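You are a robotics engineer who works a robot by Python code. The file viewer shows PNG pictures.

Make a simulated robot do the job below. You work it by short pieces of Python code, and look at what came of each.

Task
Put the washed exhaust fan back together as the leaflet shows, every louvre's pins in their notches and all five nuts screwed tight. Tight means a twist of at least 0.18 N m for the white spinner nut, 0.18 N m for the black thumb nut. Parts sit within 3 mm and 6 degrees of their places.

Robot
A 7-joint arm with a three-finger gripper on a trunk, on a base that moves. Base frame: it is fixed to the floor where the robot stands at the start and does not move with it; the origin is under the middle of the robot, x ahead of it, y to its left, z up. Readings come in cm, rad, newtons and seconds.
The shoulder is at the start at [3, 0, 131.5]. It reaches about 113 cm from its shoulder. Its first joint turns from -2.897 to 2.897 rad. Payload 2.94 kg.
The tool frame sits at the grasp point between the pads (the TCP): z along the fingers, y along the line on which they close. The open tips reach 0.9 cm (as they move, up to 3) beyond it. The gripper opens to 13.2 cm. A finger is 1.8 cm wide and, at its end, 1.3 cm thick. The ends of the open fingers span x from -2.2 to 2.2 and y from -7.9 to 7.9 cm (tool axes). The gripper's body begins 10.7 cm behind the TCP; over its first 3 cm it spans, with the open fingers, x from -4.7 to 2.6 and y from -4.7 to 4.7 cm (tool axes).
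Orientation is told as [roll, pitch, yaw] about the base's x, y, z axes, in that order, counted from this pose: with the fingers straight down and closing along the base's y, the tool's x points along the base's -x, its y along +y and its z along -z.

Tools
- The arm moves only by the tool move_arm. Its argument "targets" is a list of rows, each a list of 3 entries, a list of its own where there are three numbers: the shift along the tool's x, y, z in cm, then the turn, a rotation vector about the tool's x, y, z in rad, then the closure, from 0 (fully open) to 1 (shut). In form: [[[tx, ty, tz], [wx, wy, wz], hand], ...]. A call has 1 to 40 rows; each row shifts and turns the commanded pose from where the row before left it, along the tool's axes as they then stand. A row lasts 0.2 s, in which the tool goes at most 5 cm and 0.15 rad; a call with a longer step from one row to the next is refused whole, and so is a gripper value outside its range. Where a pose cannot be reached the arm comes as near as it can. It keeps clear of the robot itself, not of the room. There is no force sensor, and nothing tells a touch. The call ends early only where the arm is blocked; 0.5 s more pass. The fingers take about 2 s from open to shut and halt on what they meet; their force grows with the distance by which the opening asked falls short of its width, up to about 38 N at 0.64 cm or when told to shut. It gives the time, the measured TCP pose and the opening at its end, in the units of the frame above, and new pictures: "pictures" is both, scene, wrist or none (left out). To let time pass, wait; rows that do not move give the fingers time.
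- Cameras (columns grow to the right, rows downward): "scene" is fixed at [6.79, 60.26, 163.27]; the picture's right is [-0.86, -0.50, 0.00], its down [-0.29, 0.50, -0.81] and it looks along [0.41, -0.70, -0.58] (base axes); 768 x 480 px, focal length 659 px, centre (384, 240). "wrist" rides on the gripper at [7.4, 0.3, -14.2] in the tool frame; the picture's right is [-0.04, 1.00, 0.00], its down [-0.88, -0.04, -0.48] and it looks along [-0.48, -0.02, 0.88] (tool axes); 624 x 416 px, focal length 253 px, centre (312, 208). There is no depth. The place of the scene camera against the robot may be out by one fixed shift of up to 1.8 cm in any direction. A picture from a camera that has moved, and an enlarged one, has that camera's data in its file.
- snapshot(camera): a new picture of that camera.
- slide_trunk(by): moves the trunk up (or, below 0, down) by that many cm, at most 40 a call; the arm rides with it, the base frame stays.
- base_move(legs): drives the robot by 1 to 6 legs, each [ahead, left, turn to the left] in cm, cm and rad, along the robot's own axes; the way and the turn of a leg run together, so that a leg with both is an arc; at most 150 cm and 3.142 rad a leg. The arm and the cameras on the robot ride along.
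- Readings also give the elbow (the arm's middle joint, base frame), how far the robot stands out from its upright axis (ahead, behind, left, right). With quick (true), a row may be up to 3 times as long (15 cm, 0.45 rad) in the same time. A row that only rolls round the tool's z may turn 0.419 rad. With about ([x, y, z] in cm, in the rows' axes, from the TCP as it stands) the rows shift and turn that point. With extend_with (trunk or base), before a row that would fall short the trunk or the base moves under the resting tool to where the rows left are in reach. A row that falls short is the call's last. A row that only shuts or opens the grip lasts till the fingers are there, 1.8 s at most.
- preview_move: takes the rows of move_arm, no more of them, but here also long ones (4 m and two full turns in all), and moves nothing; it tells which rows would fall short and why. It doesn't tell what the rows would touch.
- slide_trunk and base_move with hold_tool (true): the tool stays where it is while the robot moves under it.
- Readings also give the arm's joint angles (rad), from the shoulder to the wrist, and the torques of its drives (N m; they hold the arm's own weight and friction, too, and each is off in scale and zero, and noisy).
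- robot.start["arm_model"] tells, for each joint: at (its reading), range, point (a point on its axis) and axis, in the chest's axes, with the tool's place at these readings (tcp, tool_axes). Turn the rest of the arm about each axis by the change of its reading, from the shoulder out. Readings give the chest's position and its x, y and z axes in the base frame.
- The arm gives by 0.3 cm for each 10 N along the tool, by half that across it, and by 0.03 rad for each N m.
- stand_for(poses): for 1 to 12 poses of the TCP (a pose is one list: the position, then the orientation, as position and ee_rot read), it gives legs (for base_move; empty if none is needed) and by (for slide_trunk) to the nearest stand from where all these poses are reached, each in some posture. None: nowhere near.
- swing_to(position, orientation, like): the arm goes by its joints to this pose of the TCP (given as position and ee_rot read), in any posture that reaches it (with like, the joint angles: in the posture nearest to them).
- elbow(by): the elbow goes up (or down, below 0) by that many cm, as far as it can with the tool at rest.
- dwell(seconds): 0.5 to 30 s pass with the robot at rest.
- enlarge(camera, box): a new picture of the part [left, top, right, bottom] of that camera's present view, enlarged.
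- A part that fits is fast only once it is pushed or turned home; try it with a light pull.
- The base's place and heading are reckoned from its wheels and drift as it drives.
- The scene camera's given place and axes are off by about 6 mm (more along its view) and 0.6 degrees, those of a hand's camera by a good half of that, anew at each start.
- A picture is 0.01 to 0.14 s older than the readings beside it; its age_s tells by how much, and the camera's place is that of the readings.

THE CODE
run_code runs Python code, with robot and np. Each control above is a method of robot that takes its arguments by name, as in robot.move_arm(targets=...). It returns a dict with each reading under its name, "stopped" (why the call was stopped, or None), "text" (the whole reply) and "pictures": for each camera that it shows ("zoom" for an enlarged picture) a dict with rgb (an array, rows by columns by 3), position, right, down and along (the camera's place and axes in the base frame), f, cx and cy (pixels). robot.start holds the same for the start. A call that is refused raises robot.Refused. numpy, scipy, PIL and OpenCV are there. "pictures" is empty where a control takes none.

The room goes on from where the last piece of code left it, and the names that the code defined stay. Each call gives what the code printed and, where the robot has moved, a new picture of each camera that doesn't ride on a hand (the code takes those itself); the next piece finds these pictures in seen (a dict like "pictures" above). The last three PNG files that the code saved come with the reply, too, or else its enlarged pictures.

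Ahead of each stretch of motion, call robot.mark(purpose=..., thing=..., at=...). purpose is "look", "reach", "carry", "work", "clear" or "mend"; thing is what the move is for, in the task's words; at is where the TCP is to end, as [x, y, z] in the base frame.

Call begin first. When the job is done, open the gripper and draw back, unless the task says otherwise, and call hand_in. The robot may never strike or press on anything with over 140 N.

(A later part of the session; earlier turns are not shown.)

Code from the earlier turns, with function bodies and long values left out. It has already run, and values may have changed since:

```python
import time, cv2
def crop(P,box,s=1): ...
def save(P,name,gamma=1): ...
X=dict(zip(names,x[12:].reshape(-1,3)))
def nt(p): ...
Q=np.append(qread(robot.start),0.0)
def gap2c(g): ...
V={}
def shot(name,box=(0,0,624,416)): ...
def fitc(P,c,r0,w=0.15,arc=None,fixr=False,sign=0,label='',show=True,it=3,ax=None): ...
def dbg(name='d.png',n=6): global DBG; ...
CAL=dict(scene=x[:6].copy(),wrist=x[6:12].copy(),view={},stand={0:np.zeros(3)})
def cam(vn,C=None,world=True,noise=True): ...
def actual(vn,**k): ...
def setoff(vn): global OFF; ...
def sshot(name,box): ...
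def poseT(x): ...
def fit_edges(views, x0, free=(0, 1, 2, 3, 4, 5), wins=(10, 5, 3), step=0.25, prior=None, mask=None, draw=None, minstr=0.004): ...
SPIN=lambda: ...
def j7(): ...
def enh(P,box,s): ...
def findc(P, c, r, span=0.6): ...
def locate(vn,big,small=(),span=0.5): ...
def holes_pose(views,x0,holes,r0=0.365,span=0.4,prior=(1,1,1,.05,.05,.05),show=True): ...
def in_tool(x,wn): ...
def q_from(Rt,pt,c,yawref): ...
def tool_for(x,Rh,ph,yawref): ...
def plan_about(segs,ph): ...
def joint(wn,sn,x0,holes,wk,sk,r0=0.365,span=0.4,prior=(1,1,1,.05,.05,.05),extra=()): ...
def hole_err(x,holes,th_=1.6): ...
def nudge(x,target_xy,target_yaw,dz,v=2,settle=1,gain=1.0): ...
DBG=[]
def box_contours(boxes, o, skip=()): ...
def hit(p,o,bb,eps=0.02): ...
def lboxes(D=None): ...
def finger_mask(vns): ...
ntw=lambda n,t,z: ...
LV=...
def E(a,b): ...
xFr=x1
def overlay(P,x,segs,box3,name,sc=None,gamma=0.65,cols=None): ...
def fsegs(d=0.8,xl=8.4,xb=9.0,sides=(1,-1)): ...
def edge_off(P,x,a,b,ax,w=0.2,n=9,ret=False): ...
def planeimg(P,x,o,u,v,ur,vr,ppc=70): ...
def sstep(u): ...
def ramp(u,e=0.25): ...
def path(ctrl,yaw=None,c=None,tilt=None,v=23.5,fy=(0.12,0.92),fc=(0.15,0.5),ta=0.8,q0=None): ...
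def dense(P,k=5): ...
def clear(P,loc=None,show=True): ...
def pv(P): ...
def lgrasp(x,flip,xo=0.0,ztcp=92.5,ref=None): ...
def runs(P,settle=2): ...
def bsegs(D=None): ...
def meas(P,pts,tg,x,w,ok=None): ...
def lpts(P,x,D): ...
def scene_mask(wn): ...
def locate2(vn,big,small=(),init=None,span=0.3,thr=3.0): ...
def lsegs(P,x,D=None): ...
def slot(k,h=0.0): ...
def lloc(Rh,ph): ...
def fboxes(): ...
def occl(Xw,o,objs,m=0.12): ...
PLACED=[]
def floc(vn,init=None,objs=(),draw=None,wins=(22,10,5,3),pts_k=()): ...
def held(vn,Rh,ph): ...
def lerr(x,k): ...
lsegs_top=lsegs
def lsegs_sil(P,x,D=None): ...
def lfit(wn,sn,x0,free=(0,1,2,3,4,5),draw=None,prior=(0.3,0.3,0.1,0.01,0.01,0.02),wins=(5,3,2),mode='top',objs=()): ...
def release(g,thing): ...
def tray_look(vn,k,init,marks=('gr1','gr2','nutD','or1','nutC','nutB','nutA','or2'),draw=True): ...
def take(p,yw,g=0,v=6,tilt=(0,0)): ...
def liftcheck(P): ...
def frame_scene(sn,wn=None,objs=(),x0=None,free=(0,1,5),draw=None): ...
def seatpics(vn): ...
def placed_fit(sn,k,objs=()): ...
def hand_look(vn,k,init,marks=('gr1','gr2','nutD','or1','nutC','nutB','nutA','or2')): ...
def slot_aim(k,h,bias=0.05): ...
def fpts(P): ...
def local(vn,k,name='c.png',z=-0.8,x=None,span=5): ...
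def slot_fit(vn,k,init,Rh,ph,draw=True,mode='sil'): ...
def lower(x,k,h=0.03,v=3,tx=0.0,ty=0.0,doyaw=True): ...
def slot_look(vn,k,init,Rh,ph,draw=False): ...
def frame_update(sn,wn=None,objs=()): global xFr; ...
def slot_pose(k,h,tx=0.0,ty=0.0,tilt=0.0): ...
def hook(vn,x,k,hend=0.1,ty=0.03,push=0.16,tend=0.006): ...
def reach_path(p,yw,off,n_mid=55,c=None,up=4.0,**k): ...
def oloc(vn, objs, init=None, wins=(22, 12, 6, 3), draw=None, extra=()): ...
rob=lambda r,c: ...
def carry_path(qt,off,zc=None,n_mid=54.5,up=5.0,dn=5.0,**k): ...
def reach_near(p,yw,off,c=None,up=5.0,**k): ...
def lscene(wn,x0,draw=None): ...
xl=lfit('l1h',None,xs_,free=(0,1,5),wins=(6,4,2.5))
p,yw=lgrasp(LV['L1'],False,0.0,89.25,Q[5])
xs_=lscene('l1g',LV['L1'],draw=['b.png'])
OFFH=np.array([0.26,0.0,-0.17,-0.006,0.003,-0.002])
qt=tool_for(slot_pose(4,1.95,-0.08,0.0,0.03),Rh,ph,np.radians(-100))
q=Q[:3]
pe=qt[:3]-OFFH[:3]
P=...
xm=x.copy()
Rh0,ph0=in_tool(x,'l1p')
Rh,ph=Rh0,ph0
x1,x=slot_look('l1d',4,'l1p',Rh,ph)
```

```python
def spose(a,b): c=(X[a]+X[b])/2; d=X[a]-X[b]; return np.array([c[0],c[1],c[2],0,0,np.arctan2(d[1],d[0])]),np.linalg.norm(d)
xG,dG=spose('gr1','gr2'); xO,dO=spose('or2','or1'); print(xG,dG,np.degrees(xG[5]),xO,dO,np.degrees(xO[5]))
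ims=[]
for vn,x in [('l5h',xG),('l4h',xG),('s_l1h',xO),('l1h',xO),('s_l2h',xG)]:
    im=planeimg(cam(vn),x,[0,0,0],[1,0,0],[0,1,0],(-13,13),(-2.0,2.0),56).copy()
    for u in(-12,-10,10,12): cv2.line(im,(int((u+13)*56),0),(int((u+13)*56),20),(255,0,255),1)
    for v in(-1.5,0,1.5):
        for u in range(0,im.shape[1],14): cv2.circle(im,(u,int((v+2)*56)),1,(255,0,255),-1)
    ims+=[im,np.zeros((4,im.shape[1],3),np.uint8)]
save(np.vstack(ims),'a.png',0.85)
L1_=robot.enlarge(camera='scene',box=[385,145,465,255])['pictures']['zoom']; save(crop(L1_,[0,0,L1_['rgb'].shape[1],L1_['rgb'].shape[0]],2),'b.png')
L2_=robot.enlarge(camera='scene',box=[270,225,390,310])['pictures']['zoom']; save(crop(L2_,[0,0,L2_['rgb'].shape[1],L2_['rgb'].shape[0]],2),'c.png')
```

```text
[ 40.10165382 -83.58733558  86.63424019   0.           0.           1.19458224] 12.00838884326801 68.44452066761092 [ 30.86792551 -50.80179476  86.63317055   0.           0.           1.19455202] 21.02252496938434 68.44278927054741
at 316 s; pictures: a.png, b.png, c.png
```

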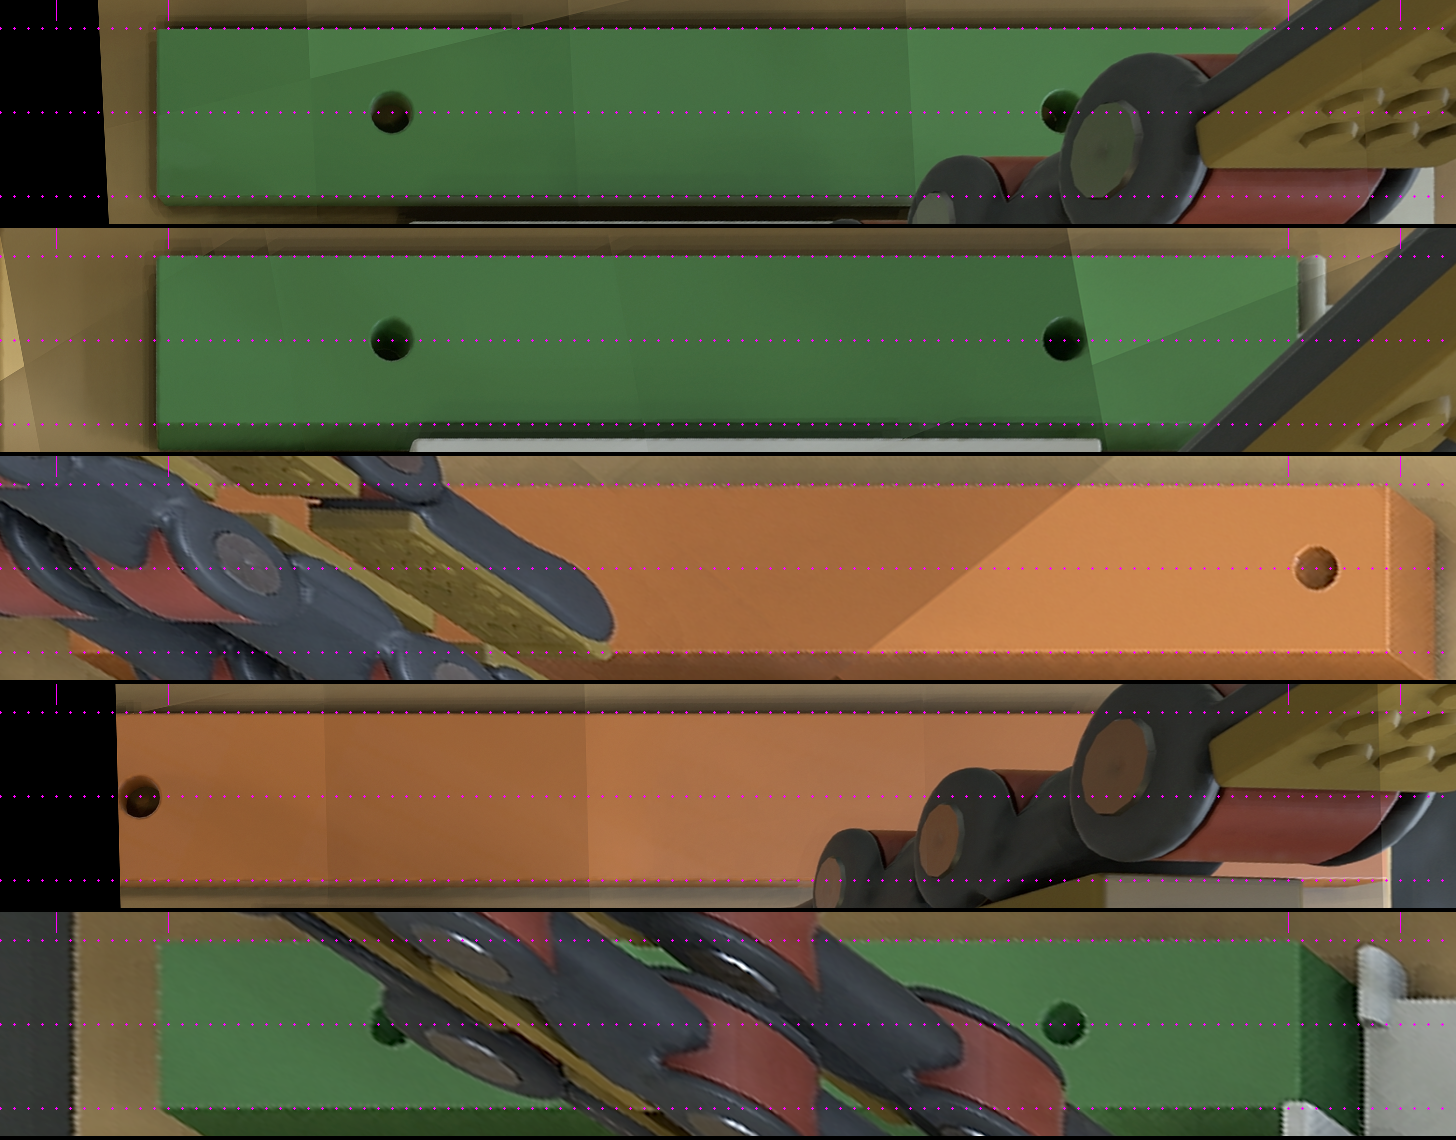

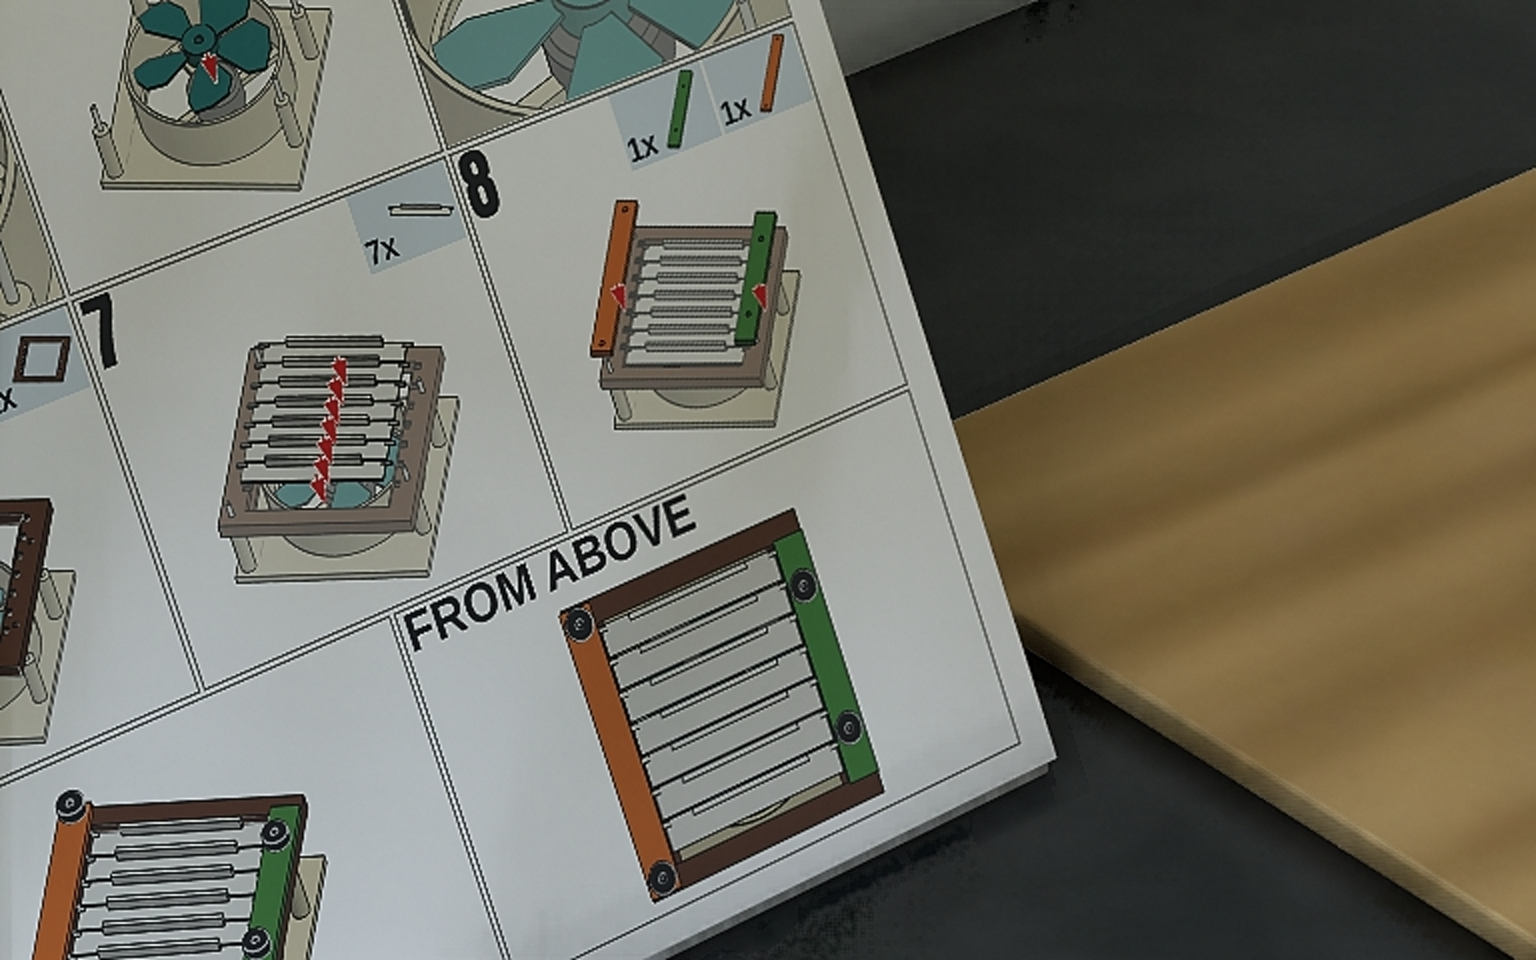

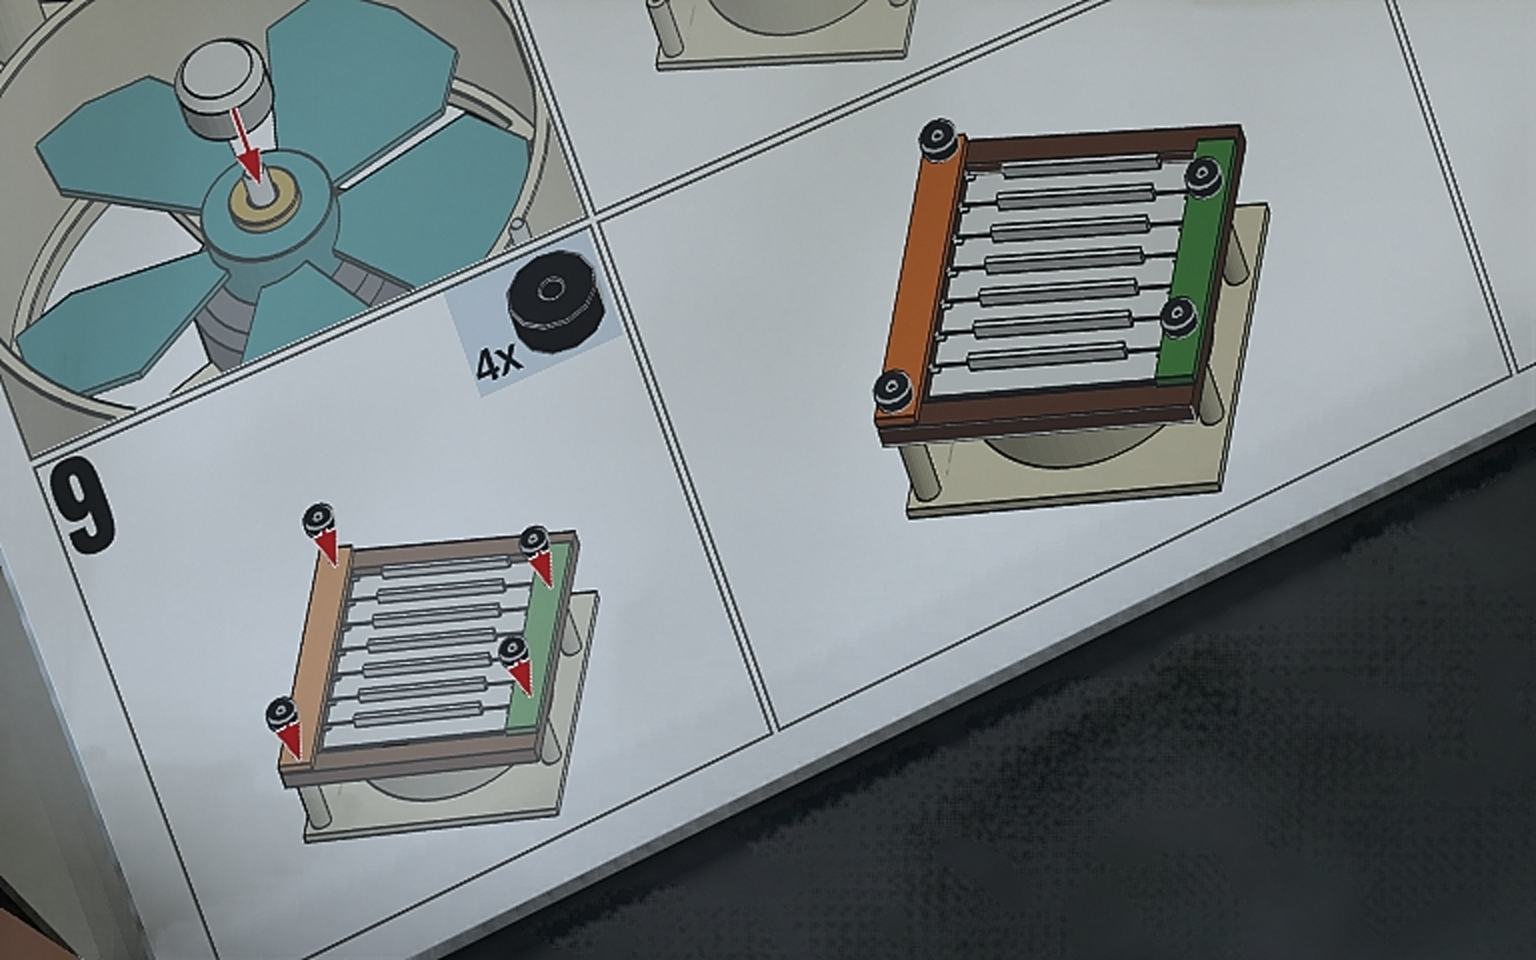

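```python
DBG.clear()
for sn in ['s_fr','s2','s6']:
    P=cam(sn); o=[]
    for k in ['sFL','sNL','sNR','sFR']:
        c,r_,e=fitc(P,X[k],0.2,0.06,fixr=True,it=2,label=sn+k,show=sn=='s6'); o.append((c-X[k])[:2].round(3).tolist())
    print(sn,o)
dbg()
# base plate edges as a check
a=V['s_fr']['rgb'][1000:1300,600:1000].astype(np.float32).mean(2); b=V['s6']['rgb'][1000:1300,600:1000].astype(np.float32).mean(2); print(cv2.phaseCorrelate(a[100:],b[100:]))
SD={'G':(10.2,1.5,0.8,6.0),'O':(11.8,1.5,0.8,10.5)}
def sboxes(k): L,w,h,_=SD[k]; return [([-L,-w,-h],[L,w,0])]
def sgrasp(x,xo,z,ref):
    R,t=poseT(x); p=R@[xo,0,0]+t; p[2]=z; yaw=x[5]+np.pi*np.round((ref-x[5])/np.pi); return p,yaw
OFFT=np.array([-0.2,0.35,0.25,-0.003,0.0,-0.005]); setoff('l1d')
p,yw=sgrasp(xG,3.5,91.8,Q[5]); print(nt(p),np.degrees(yw))
P=reach_path(p,yw,OFFT,ta=1.1,up=5,c=gap2c(4.2),fc=(0.15,0.45)); clear(P); liftcheck(P); pv(P)
```

```text
s_fr [[0.041, -0.028], [0.033, -0.004], [-0.003, 0.008], [0.04, -0.052]]
s2 [[0.041, -0.029], [0.032, -0.003], [-0.005, 0.002], [-0.003, -0.015]]
s6 [[0.041, -0.029], [0.032, -0.004], [-0.005, 0.007], [-0.003, -0.01]]
((0.010250049357921398, -0.008238048623667282), 0.9703611772537232)
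OFF [ 0.4151 -0.0457 -0.1335 -0.0069  0.0035 -0.0093]
[ 67.43 -60.16  91.8 ] -111.55547933238908
29 rows; leaflet 4.59 studs {'sFL': 9.16, 'sNL': 14.56, 'sFR': 6.26, 'sNR': 2.88}
[[67.6, 39.7, 96.6, -99.9], [67.4, 39.5, 99.4, -99.9], [63.2, 34.0, 101.5, -100.1], [58.9, 25.8, 101.5, -101.0], [56.5, 16.7, 101.1, -102.1], [55.6, 7.4, 100.6, -103.3], [55.5, -1.9, 100.0, -104.4], [56.2, -11.2, 99.3, -105.6], [57.6, -20.4, 98.6, -106.7], [59.5, -29.6, 97.8, -107.9], [61.8, -38.6, 97.0, -109.0], [64.3, -47.6, 96.3, -110.2], [66.6, -56.1, 95.2, -111.1], [67.7, -60.3, 92.5, -111.3], [67.7, -60.4, 91.6, -111.3]]
at + 1.5 lateral 0.08 yaw 0.0
at + 3 lateral 0.53 yaw -0.0
every row is in reach
at 316 s; pictures: scene, d.png
```

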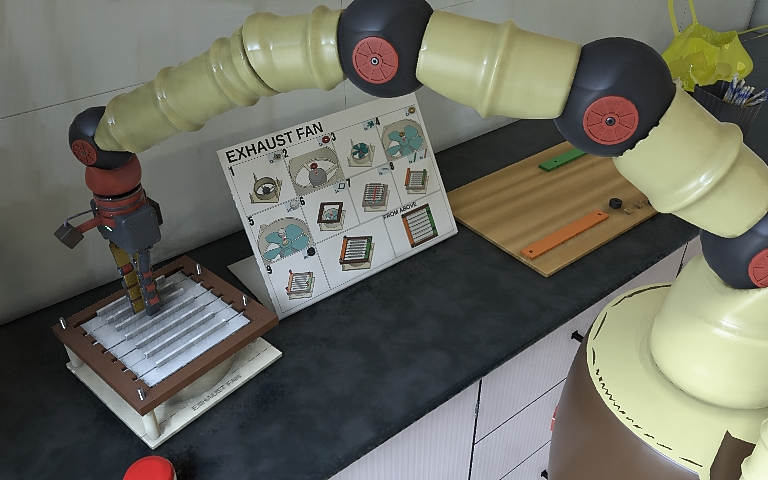

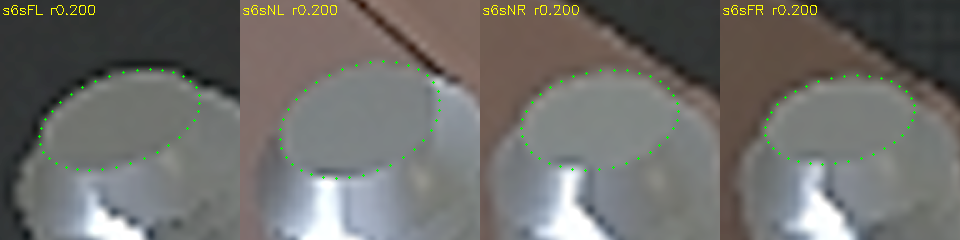

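```python
PLACED.append((slot(4)+np.r_[poseT(xFr)[0]@[0.02,0.04,0],0,0,0],lboxes()))
release(1.3,'louvre')
P=reach_path(p,yw,OFFT,ta=1.1,up=5,c=gap2c(4.2),fc=(0.17,0.5))
robot.mark(purpose='reach',thing='green strip',at=[float(p[0]),float(p[1]),89.0])
runs(P,1)
shot('gh'); sshot('s_gh',[440,120,696,280]); DBG.clear(); locate2('gh',['gr1','gr2'],init='l2g',span=0.5); dbg()
save(crop(V['gh'],[0,0,3744,2496],0.4),'a.png',0.8)
S=sshot('s7',[30,235,286,420]); save(crop(S,[100,100,1536,1120],1.0),'b.png',0.8); frame_update('s7')
order=[0,1,2,3,6,5,4]
for k in range(7): print('slot',k); x=placed_fit('s7',k,[PLACED[order.index(j)] for j in range(k)])
```

```text
t 316.3 pos [77.79 12.92 96.45] err [ 0.49  0.04 -0.07] [-0.0012  0.0036 -0.0127] gap 1.26 stop None
   J [-0.265, 0.937, 0.288, 0.833, 0.002, 1.072, 2.012] tau [1.36, -41.49, -25.41, -13.94, 0.05, 0.0, -0.06] chest [-1.53, -7.25, 122.67]
t 323.2 pos [ 41.06 -80.29  91.82] err [-0.53  0.39  0.27] [ 0.002  -0.0009 -0.009 ] gap 4.24 stop None
   J [1.058, 1.157, 0.199, 0.635, 0.003, 1.145, 0.885] tau [1.39, -42.01, -26.25, -14.12, -0.02, 0.19, -0.01] chest [-1.86, -8.17, 122.6]
gh noise [ 0.0803 -0.1734 -0.0474  0.     -0.0001  0.0015] res {'gr1': 0.1, 'gr2': 0.2}
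off [-0.3875  0.1652  0.1973 -0.0019 -0.0025 -0.0048]
fit [73.72  13.565 93.728] [-0.0014 -0.0006] -100.48 med 0.25 n 361
frame [73.695 13.572 93.728] -100.48
slot 0
fit [66.97  14.908 92.922] [0. 0.] -100.44 med 0.41 n 125
   left pin [-0.091 -0.063  0.012]
   right pin [-0.091 -0.05  -0.011]
   plate edge [-0.09  -0.056  0.002]
slot 1
fit [69.697 14.448 92.924] [0. 0.] -100.52 med 0.22 n 66
   left pin [-0.136  0.016  0.012]
   right pin [-0.136  0.002 -0.011]
   plate edge [-0.137  0.009  0.002]
slot 2
fit [72.256 13.799 92.926] [0. 0.] -100.39 med 0.23 n 66
   left pin [ 0.037 -0.071  0.011]
   right pin [ 0.037 -0.043 -0.011]
   plate edge [ 0.041 -0.057  0.002]
slot 3
fit [74.998 13.287 92.929] [0. 0.] -100.47 med 0.22 n 66
   left pin [0.043 0.032 0.011]
   right pin [ 0.043  0.034 -0.011]
   plate edge [0.043 0.033 0.002]
slot 4
fit [77.584 12.854 92.931] [0. 0.] -100.49 med 0.18 n 66
   left pin [-0.002 -0.042  0.011]
   right pin [-0.002 -0.048 -0.011]
   plate edge [-0.003 -0.045  0.002]
slot 5
fit [80.307 12.311 92.934] [0. 0.] -100.41 med 0.02 n 66
   left pin [0.037 0.02  0.011]
   right pin [ 0.037  0.042 -0.011]
   plate edge [0.04  0.031 0.002]
slot 6
fit [82.921 11.814 92.936] [0. 0.] -100.65 med 0.01 n 66
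   left pin [0.05  0.02  0.011]
   right pin [ 0.05  -0.036 -0.011]
   plate edge [ 0.044 -0.008  0.002]
at 323 s; pictures: scene, d.png, a.png, b.png
```

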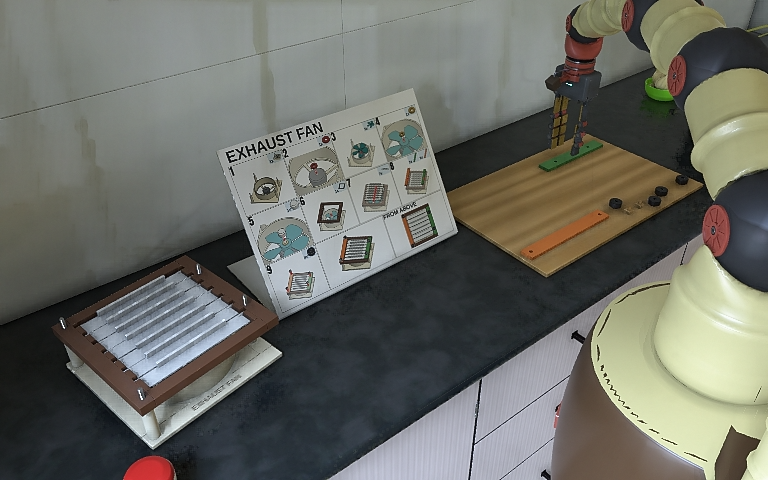

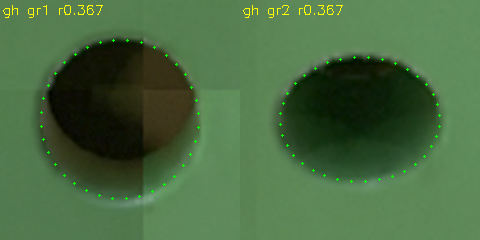

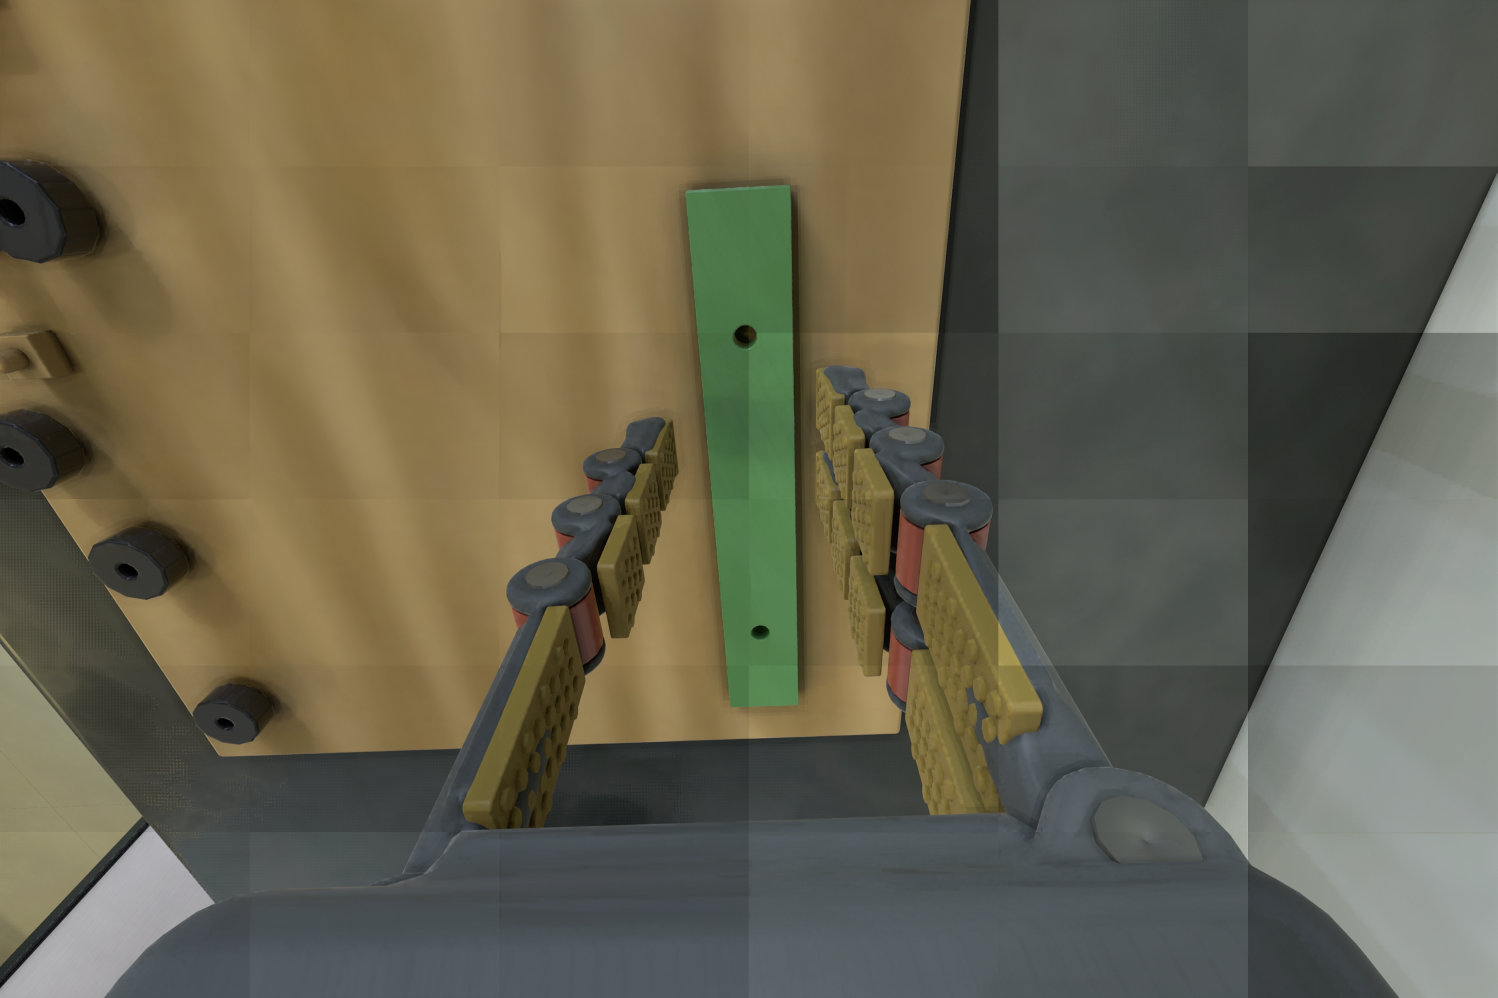

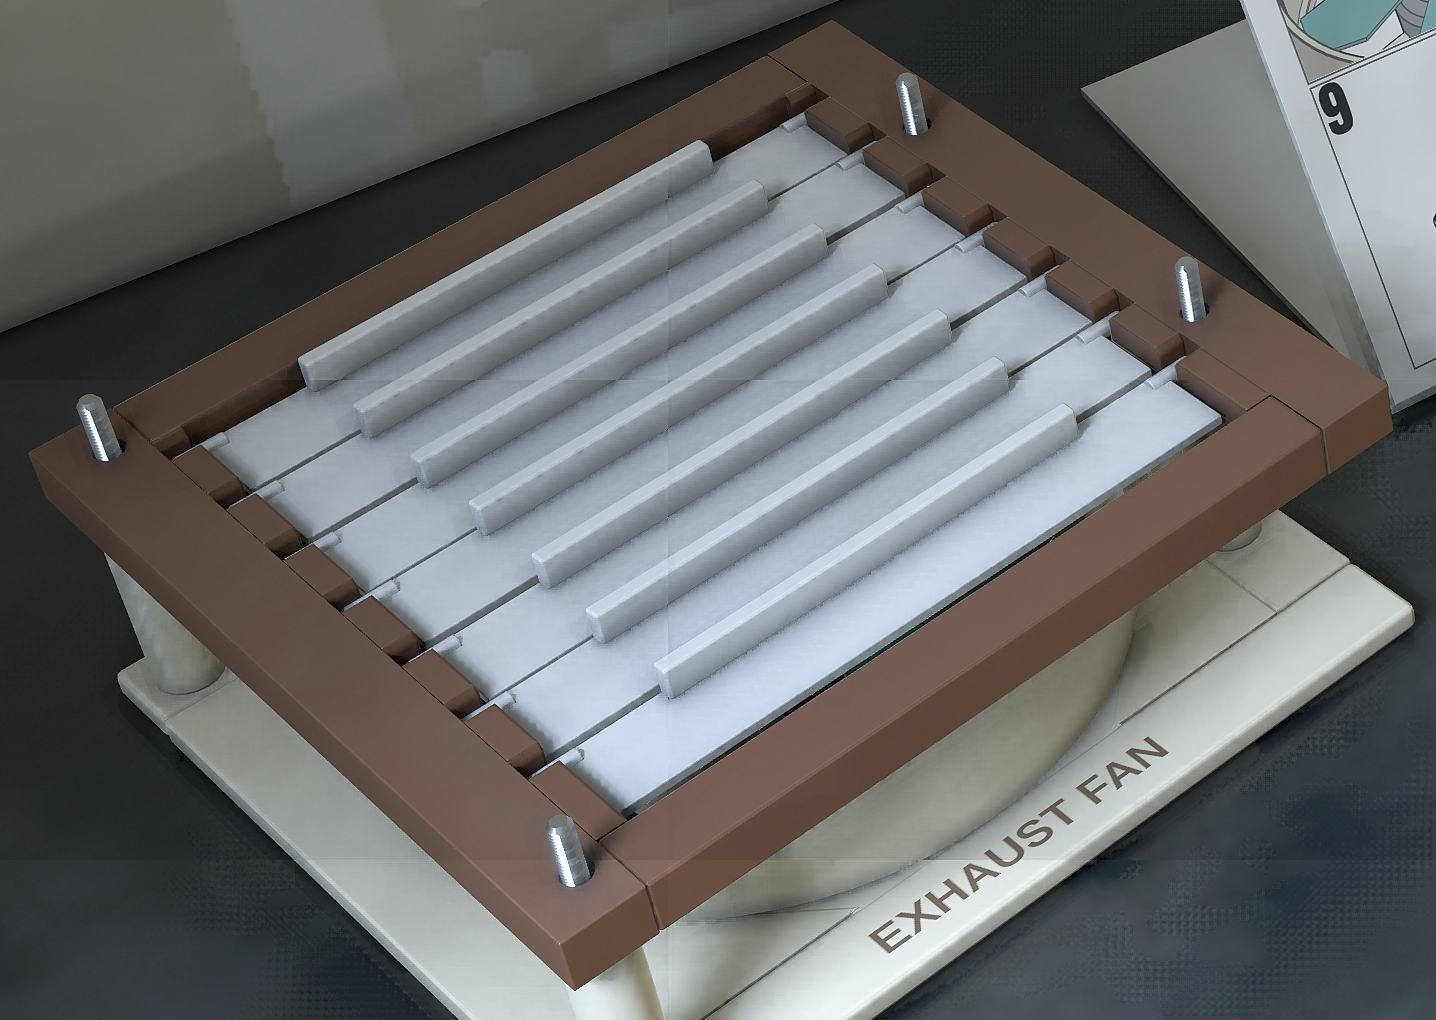

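```python
DBG.clear(); locate2('gh',['gr1','gr2','nutA','nutB'],init='gh',span=0.3); setoff('gh')
p,yw=sgrasp(xG,3.5,88.98,Q[5]); take(p,yw)
shot('gg'); sshot('s_gg',[440,120,696,280]); DBG.clear(); locate2('gg',['nutA','nutB'],init='gh',span=0.35)
def ssegs(P,x,k,top=False):
    R,t=poseT(x); o=R.T@(P['position']-t); L,w,h,_=SD[k]
    if top: return [E([-L,-w,0],[L,-w,0]),E([-L,w,0],[L,w,0]),E([-L,-w,0],[-L,w,0]),E([L,-w,0],[L,w,0])]
    return box_contours(sboxes(k),o)
def sfit(wn,sn,x0,k,free=(0,1,2,3,4,5),wins=(8,4,2.5),prior=(0.3,0.3,0.1,0.01,0.01,0.02),draw=None,objs=()):
    vns=[wn]+([sn] if sn else []); fm=finger_mask([wn]); fm2=scene_mask(wn)
    def m(vi,Xw,uv):
        ok=fm(0,Xw,uv) if vi==0 else fm2(Xw,cam(sn)['position'])
        return ok&occl(Xw,cam(vns[vi])['position'],objs,0.03)
    return fit_edges([(cam(v),ssegs(cam(v),x0,k)) for v in vns],x0,free=free,wins=wins,mask=m,draw=draw,prior=np.array(prior))
def sholes(vn,x,k,which=(1,-1),span=0.15):
    R,t=poseT(x); P=cam(vn); out=[]
    for s_ in which:
        c0=R@[s_*SD[k][3],0,0]+t; c=findc(P,c0,0.367,span); c,r_,e=fitc(P,c,0.367,0.06,label=vn+str(s_)); out.append(c); print(' hole',s_,(R.T@(c-c0)).round(3),round(r_,3))
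    return out
x=sfit('gg',None,xG,'G',free=(0,1,5),wins=(16,8,4,2.5),draw=['a.png']); sholes('gg',x,'G'); dbg()
x2=sfit('gg','s_gg',x,'G',wins=(4,2.5),draw=[None,'b.png'])
Rh,ph=in_tool(x,'gg'); print(ph.round(3),Rh.round(4).tolist(),actual('gg').round(3))
```

```text
gh noise [ 0.0831 -0.1793 -0.0372  0.0005  0.0002  0.0018] res {'gr1': 0.1, 'gr2': 0.2, 'nutA': 0.2, 'nutB': 0.3}
off [-0.3864  0.1648  0.2054 -0.0014 -0.0022 -0.0044]
OFF [-0.3864  0.1648  0.2054 -0.0014 -0.0022 -0.0044]
corr [ 0.19  0.19 -2.78] -0.0006
t 325.6 pos [ 41.29 -79.97  88.96] err [-0.48  0.53  0.19] [-0.0025  0.0058 -0.0074] gap 3.02 stop None
   J [1.051, 1.192, 0.206, 0.623, -0.009, 1.117, 0.897] tau [1.07, -43.46, -26.62, -13.92, 0.14, 0.19, -0.1] chest [-1.85, -8.19, 122.59]
gg noise [ 0.1012 -0.0789 -0.0545  0.0003 -0.0004  0.0012] res {'nutA': 0.2, 'nutB': 0.1}
off [-0.3081  0.2204  0.2061 -0.0046  0.0053 -0.0032]
fit [ 40.13  -83.558  86.634] [0. 0.] 68.5 med 0.25 n 137
 hole 1 [0.002 0.008 0.   ] 0.37
 hole -1 [0.001 0.002 0.   ] 0.365
fit [ 40.13  -83.56   86.636] [0.0043 0.0059] 68.49 med 0.24 n 266
[-3.529 -0.027  2.367] [[1.0, 0.0003, -0.0057], [0.0003, -1.0, -0.0058], [-0.0057, 0.0058, -1.0]] [ 41.466 -80.277  88.981  -0.003   0.008  -1.946]
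at 326 s; pictures: scene, a.png, d.png, b.png
```

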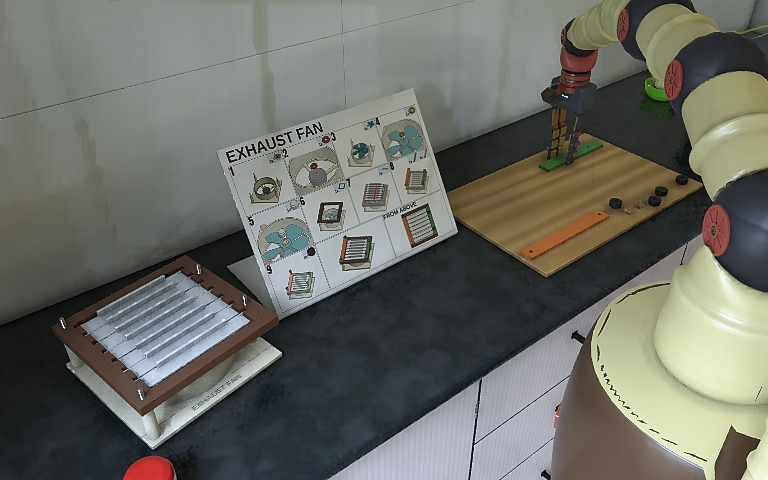

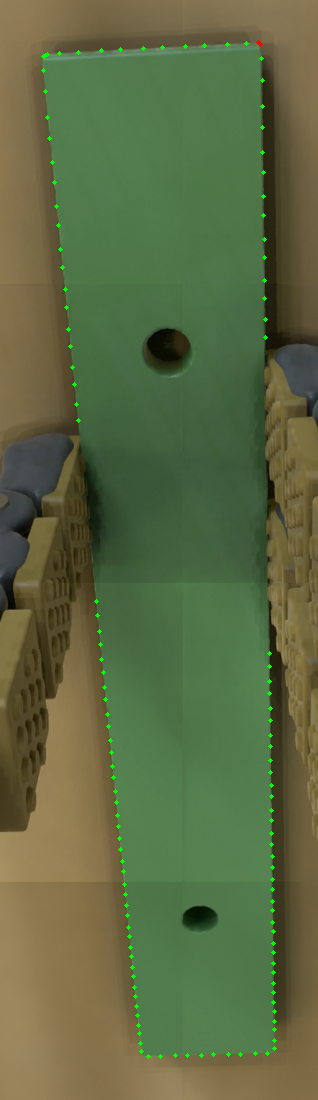

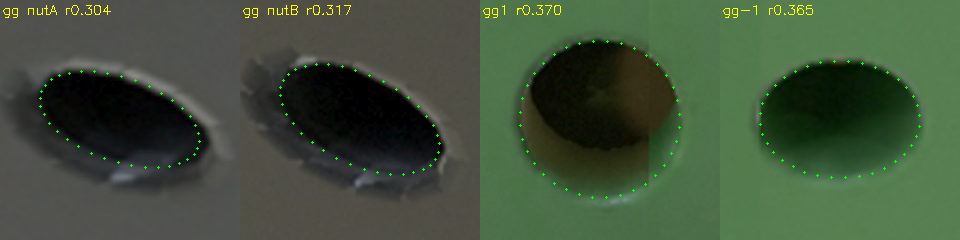

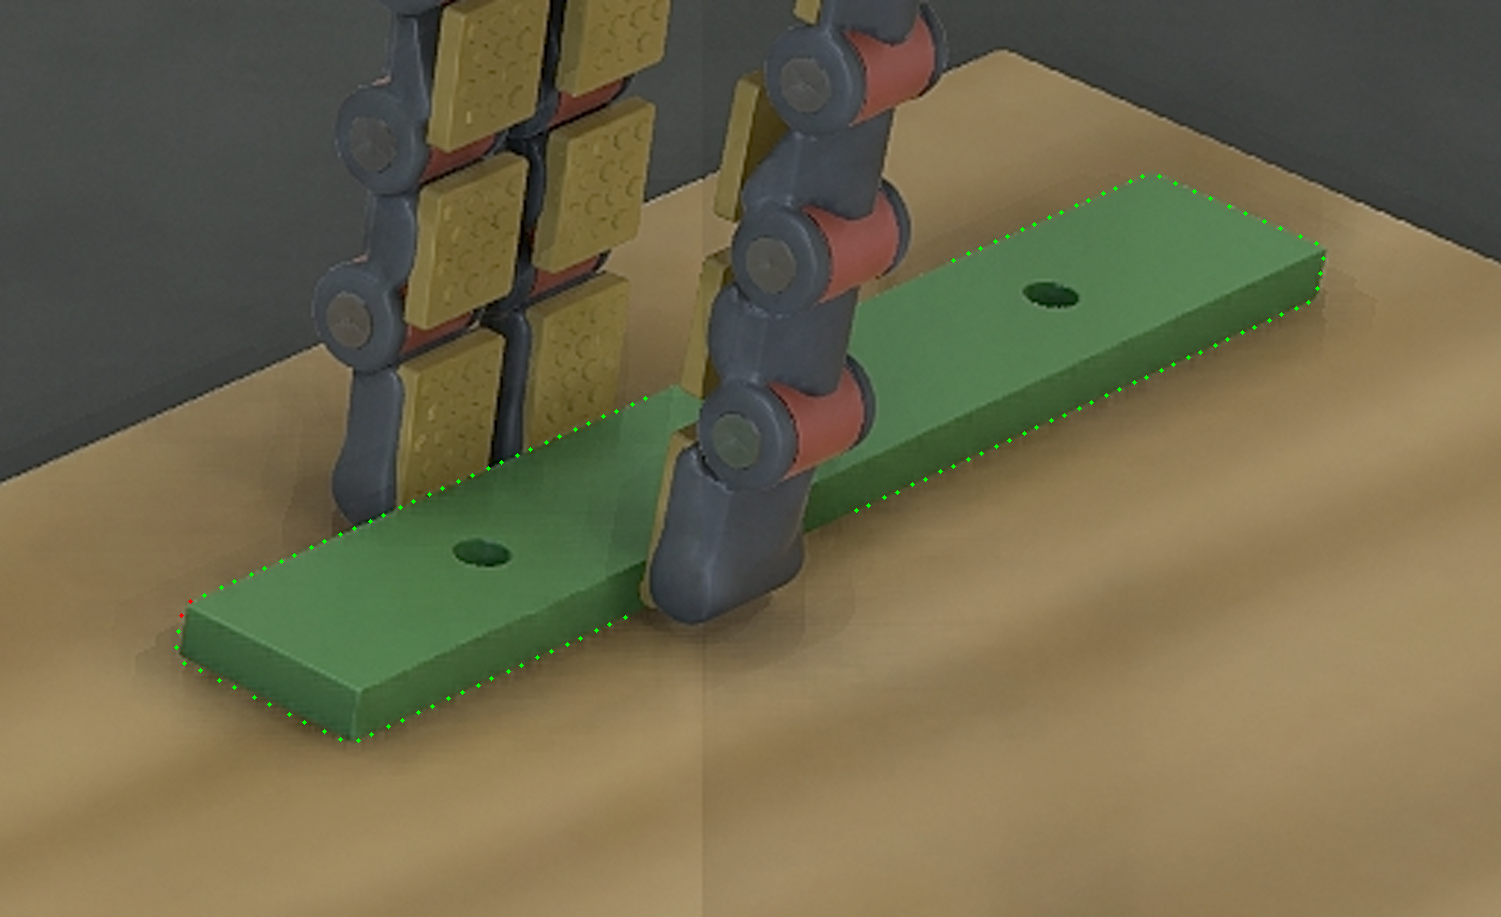

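```python
def sloc(k,Rh,ph):
    L,w,h,_=SD[k]; g=np.array([[x,y,z] for x in np.linspace(-L,L,41) for y in(-w,0,w) for z in(0,-h)]); return g@Rh.T+ph
def starget(k,zb):
    a,b=(X['sNR'],X['sFR']) if k=='G' else (X['sNL'],X['sFL']); c=(a+b)/2; d=a-b; return np.array([c[0],c[1],zb+0.8,0,0,np.arctan2(d[1],d[0])])
OFFH=np.array([0.3,0.03,-0.12,-0.005,0.002,-0.006]); OFF=OFFH.copy()
qt=tool_for(starget('G',96.1),Rh,ph,np.radians(-10)); print(qt.round(3),nt(qt[:3]))
q=Q[:3]; pe=qt[:3]-OFFH[:3]
P=path([q+[0,0,3],q+[0,0,6.5],ntw(59,-42,97.5),ntw(52.5,-18,100),ntw(50,6,101),ntw(51,25.5,101.8),pe+[0,0,3.2],pe+[0,0,1.6],pe],yaw=qt[5]-OFFH[5],tilt=qt[3:5]-OFFH[3:5],ta=1.2,fy=(0.14,0.8)); clear(P,sloc('G',Rh,ph)); liftcheck(P); pv(P)
```

```text
[68.261  3.912 99.246 -0.007 -0.005 -0.182  1.   ] [62.33 28.11 99.25]
29 rows; leaflet 3.38 studs {'sFL': 19.43, 'sNL': 19.22, 'sFR': 0.54, 'sNR': 0.54}
[[67.8, -60.2, 88.9, -111.3], [67.8, -60.1, 91.1, -111.3], [65.9, -56.1, 95.1, -110.8], [62.2, -48.1, 96.7, -101.9], [58.9, -39.7, 97.7, -89.5], [56.2, -31.1, 98.6, -77.0], [54.0, -22.3, 99.4, -64.6], [52.4, -13.4, 100.1, -52.2], [51.2, -4.4, 100.5, -39.7], [50.6, 4.7, 100.9, -27.3], [50.7, 13.8, 101.3, -15.0], [52.6, 22.6, 101.8, -10.1], [59.0, 27.3, 102.1, -10.1], [62.0, 28.0, 100.1, -10.1], [62.1, 28.0, 99.4, -10.1]]
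at + 1.5 lateral 0.04 yaw 0.0
at + 3 lateral 0.42 yaw 0.0
every row is in reach
at 326 s; pictures: scene
```

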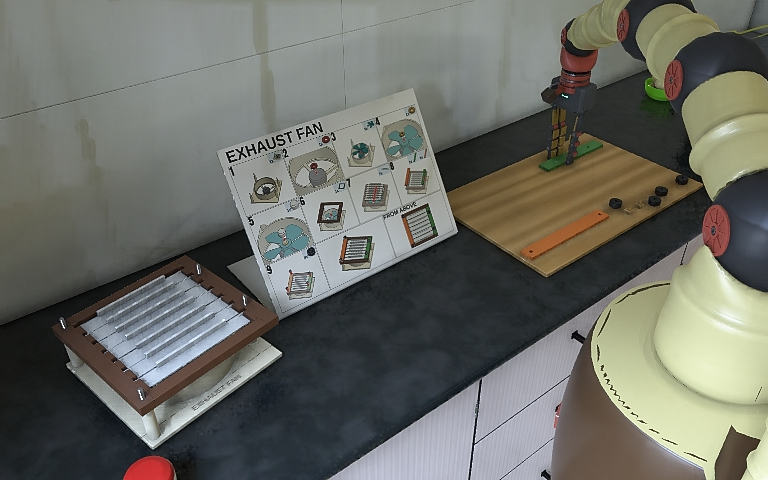

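```python
P=path([q+[0,0,3],q+[0,0,6.5],ntw(59,-42,97.5),ntw(52.5,-18,100),ntw(49.5,6,101),ntw(50,26.5,101.8),pe+[0,0,3.2],pe+[0,0,1.6],pe],yaw=qt[5]-OFFH[5],tilt=qt[3:5]-OFFH[3:5],ta=1.3,fy=(0.14,0.8)); clear(P,sloc('G',Rh,ph),show=False)
robot.mark(purpose='carry',thing='green strip',at=[float(qt[0]),float(qt[1]),float(qt[2]-2.35)])
runs(P)
shot('gp'); S=sshot('s_gp',[30,235,286,420]); save(crop(S,[100,0,1536,1120],1.0),'b.png',0.8); save(crop(V['gp'],[0,0,3744,2496],0.4),'a.png',0.8)
```

```text
29 rows; leaflet 3.59 studs {'sFL': 19.43, 'sNL': 18.94, 'sFR': 0.54, 'sNR': 0.54}
t 332.7 pos [68.25  4.13 99.34] err [ 0.29  0.25 -0.03] [-0.0023  0.0012 -0.0075] gap 3.02 stop None
   J [-0.178, 0.56, 0.473, 1.222, -0.005, 0.876, 0.356] tau [0.66, -34.65, -24.36, -12.86, -0.05, 0.2, 0.0] chest [-1.63, -7.39, 122.57]
at 333 s; pictures: scene, b.png, a.png
```

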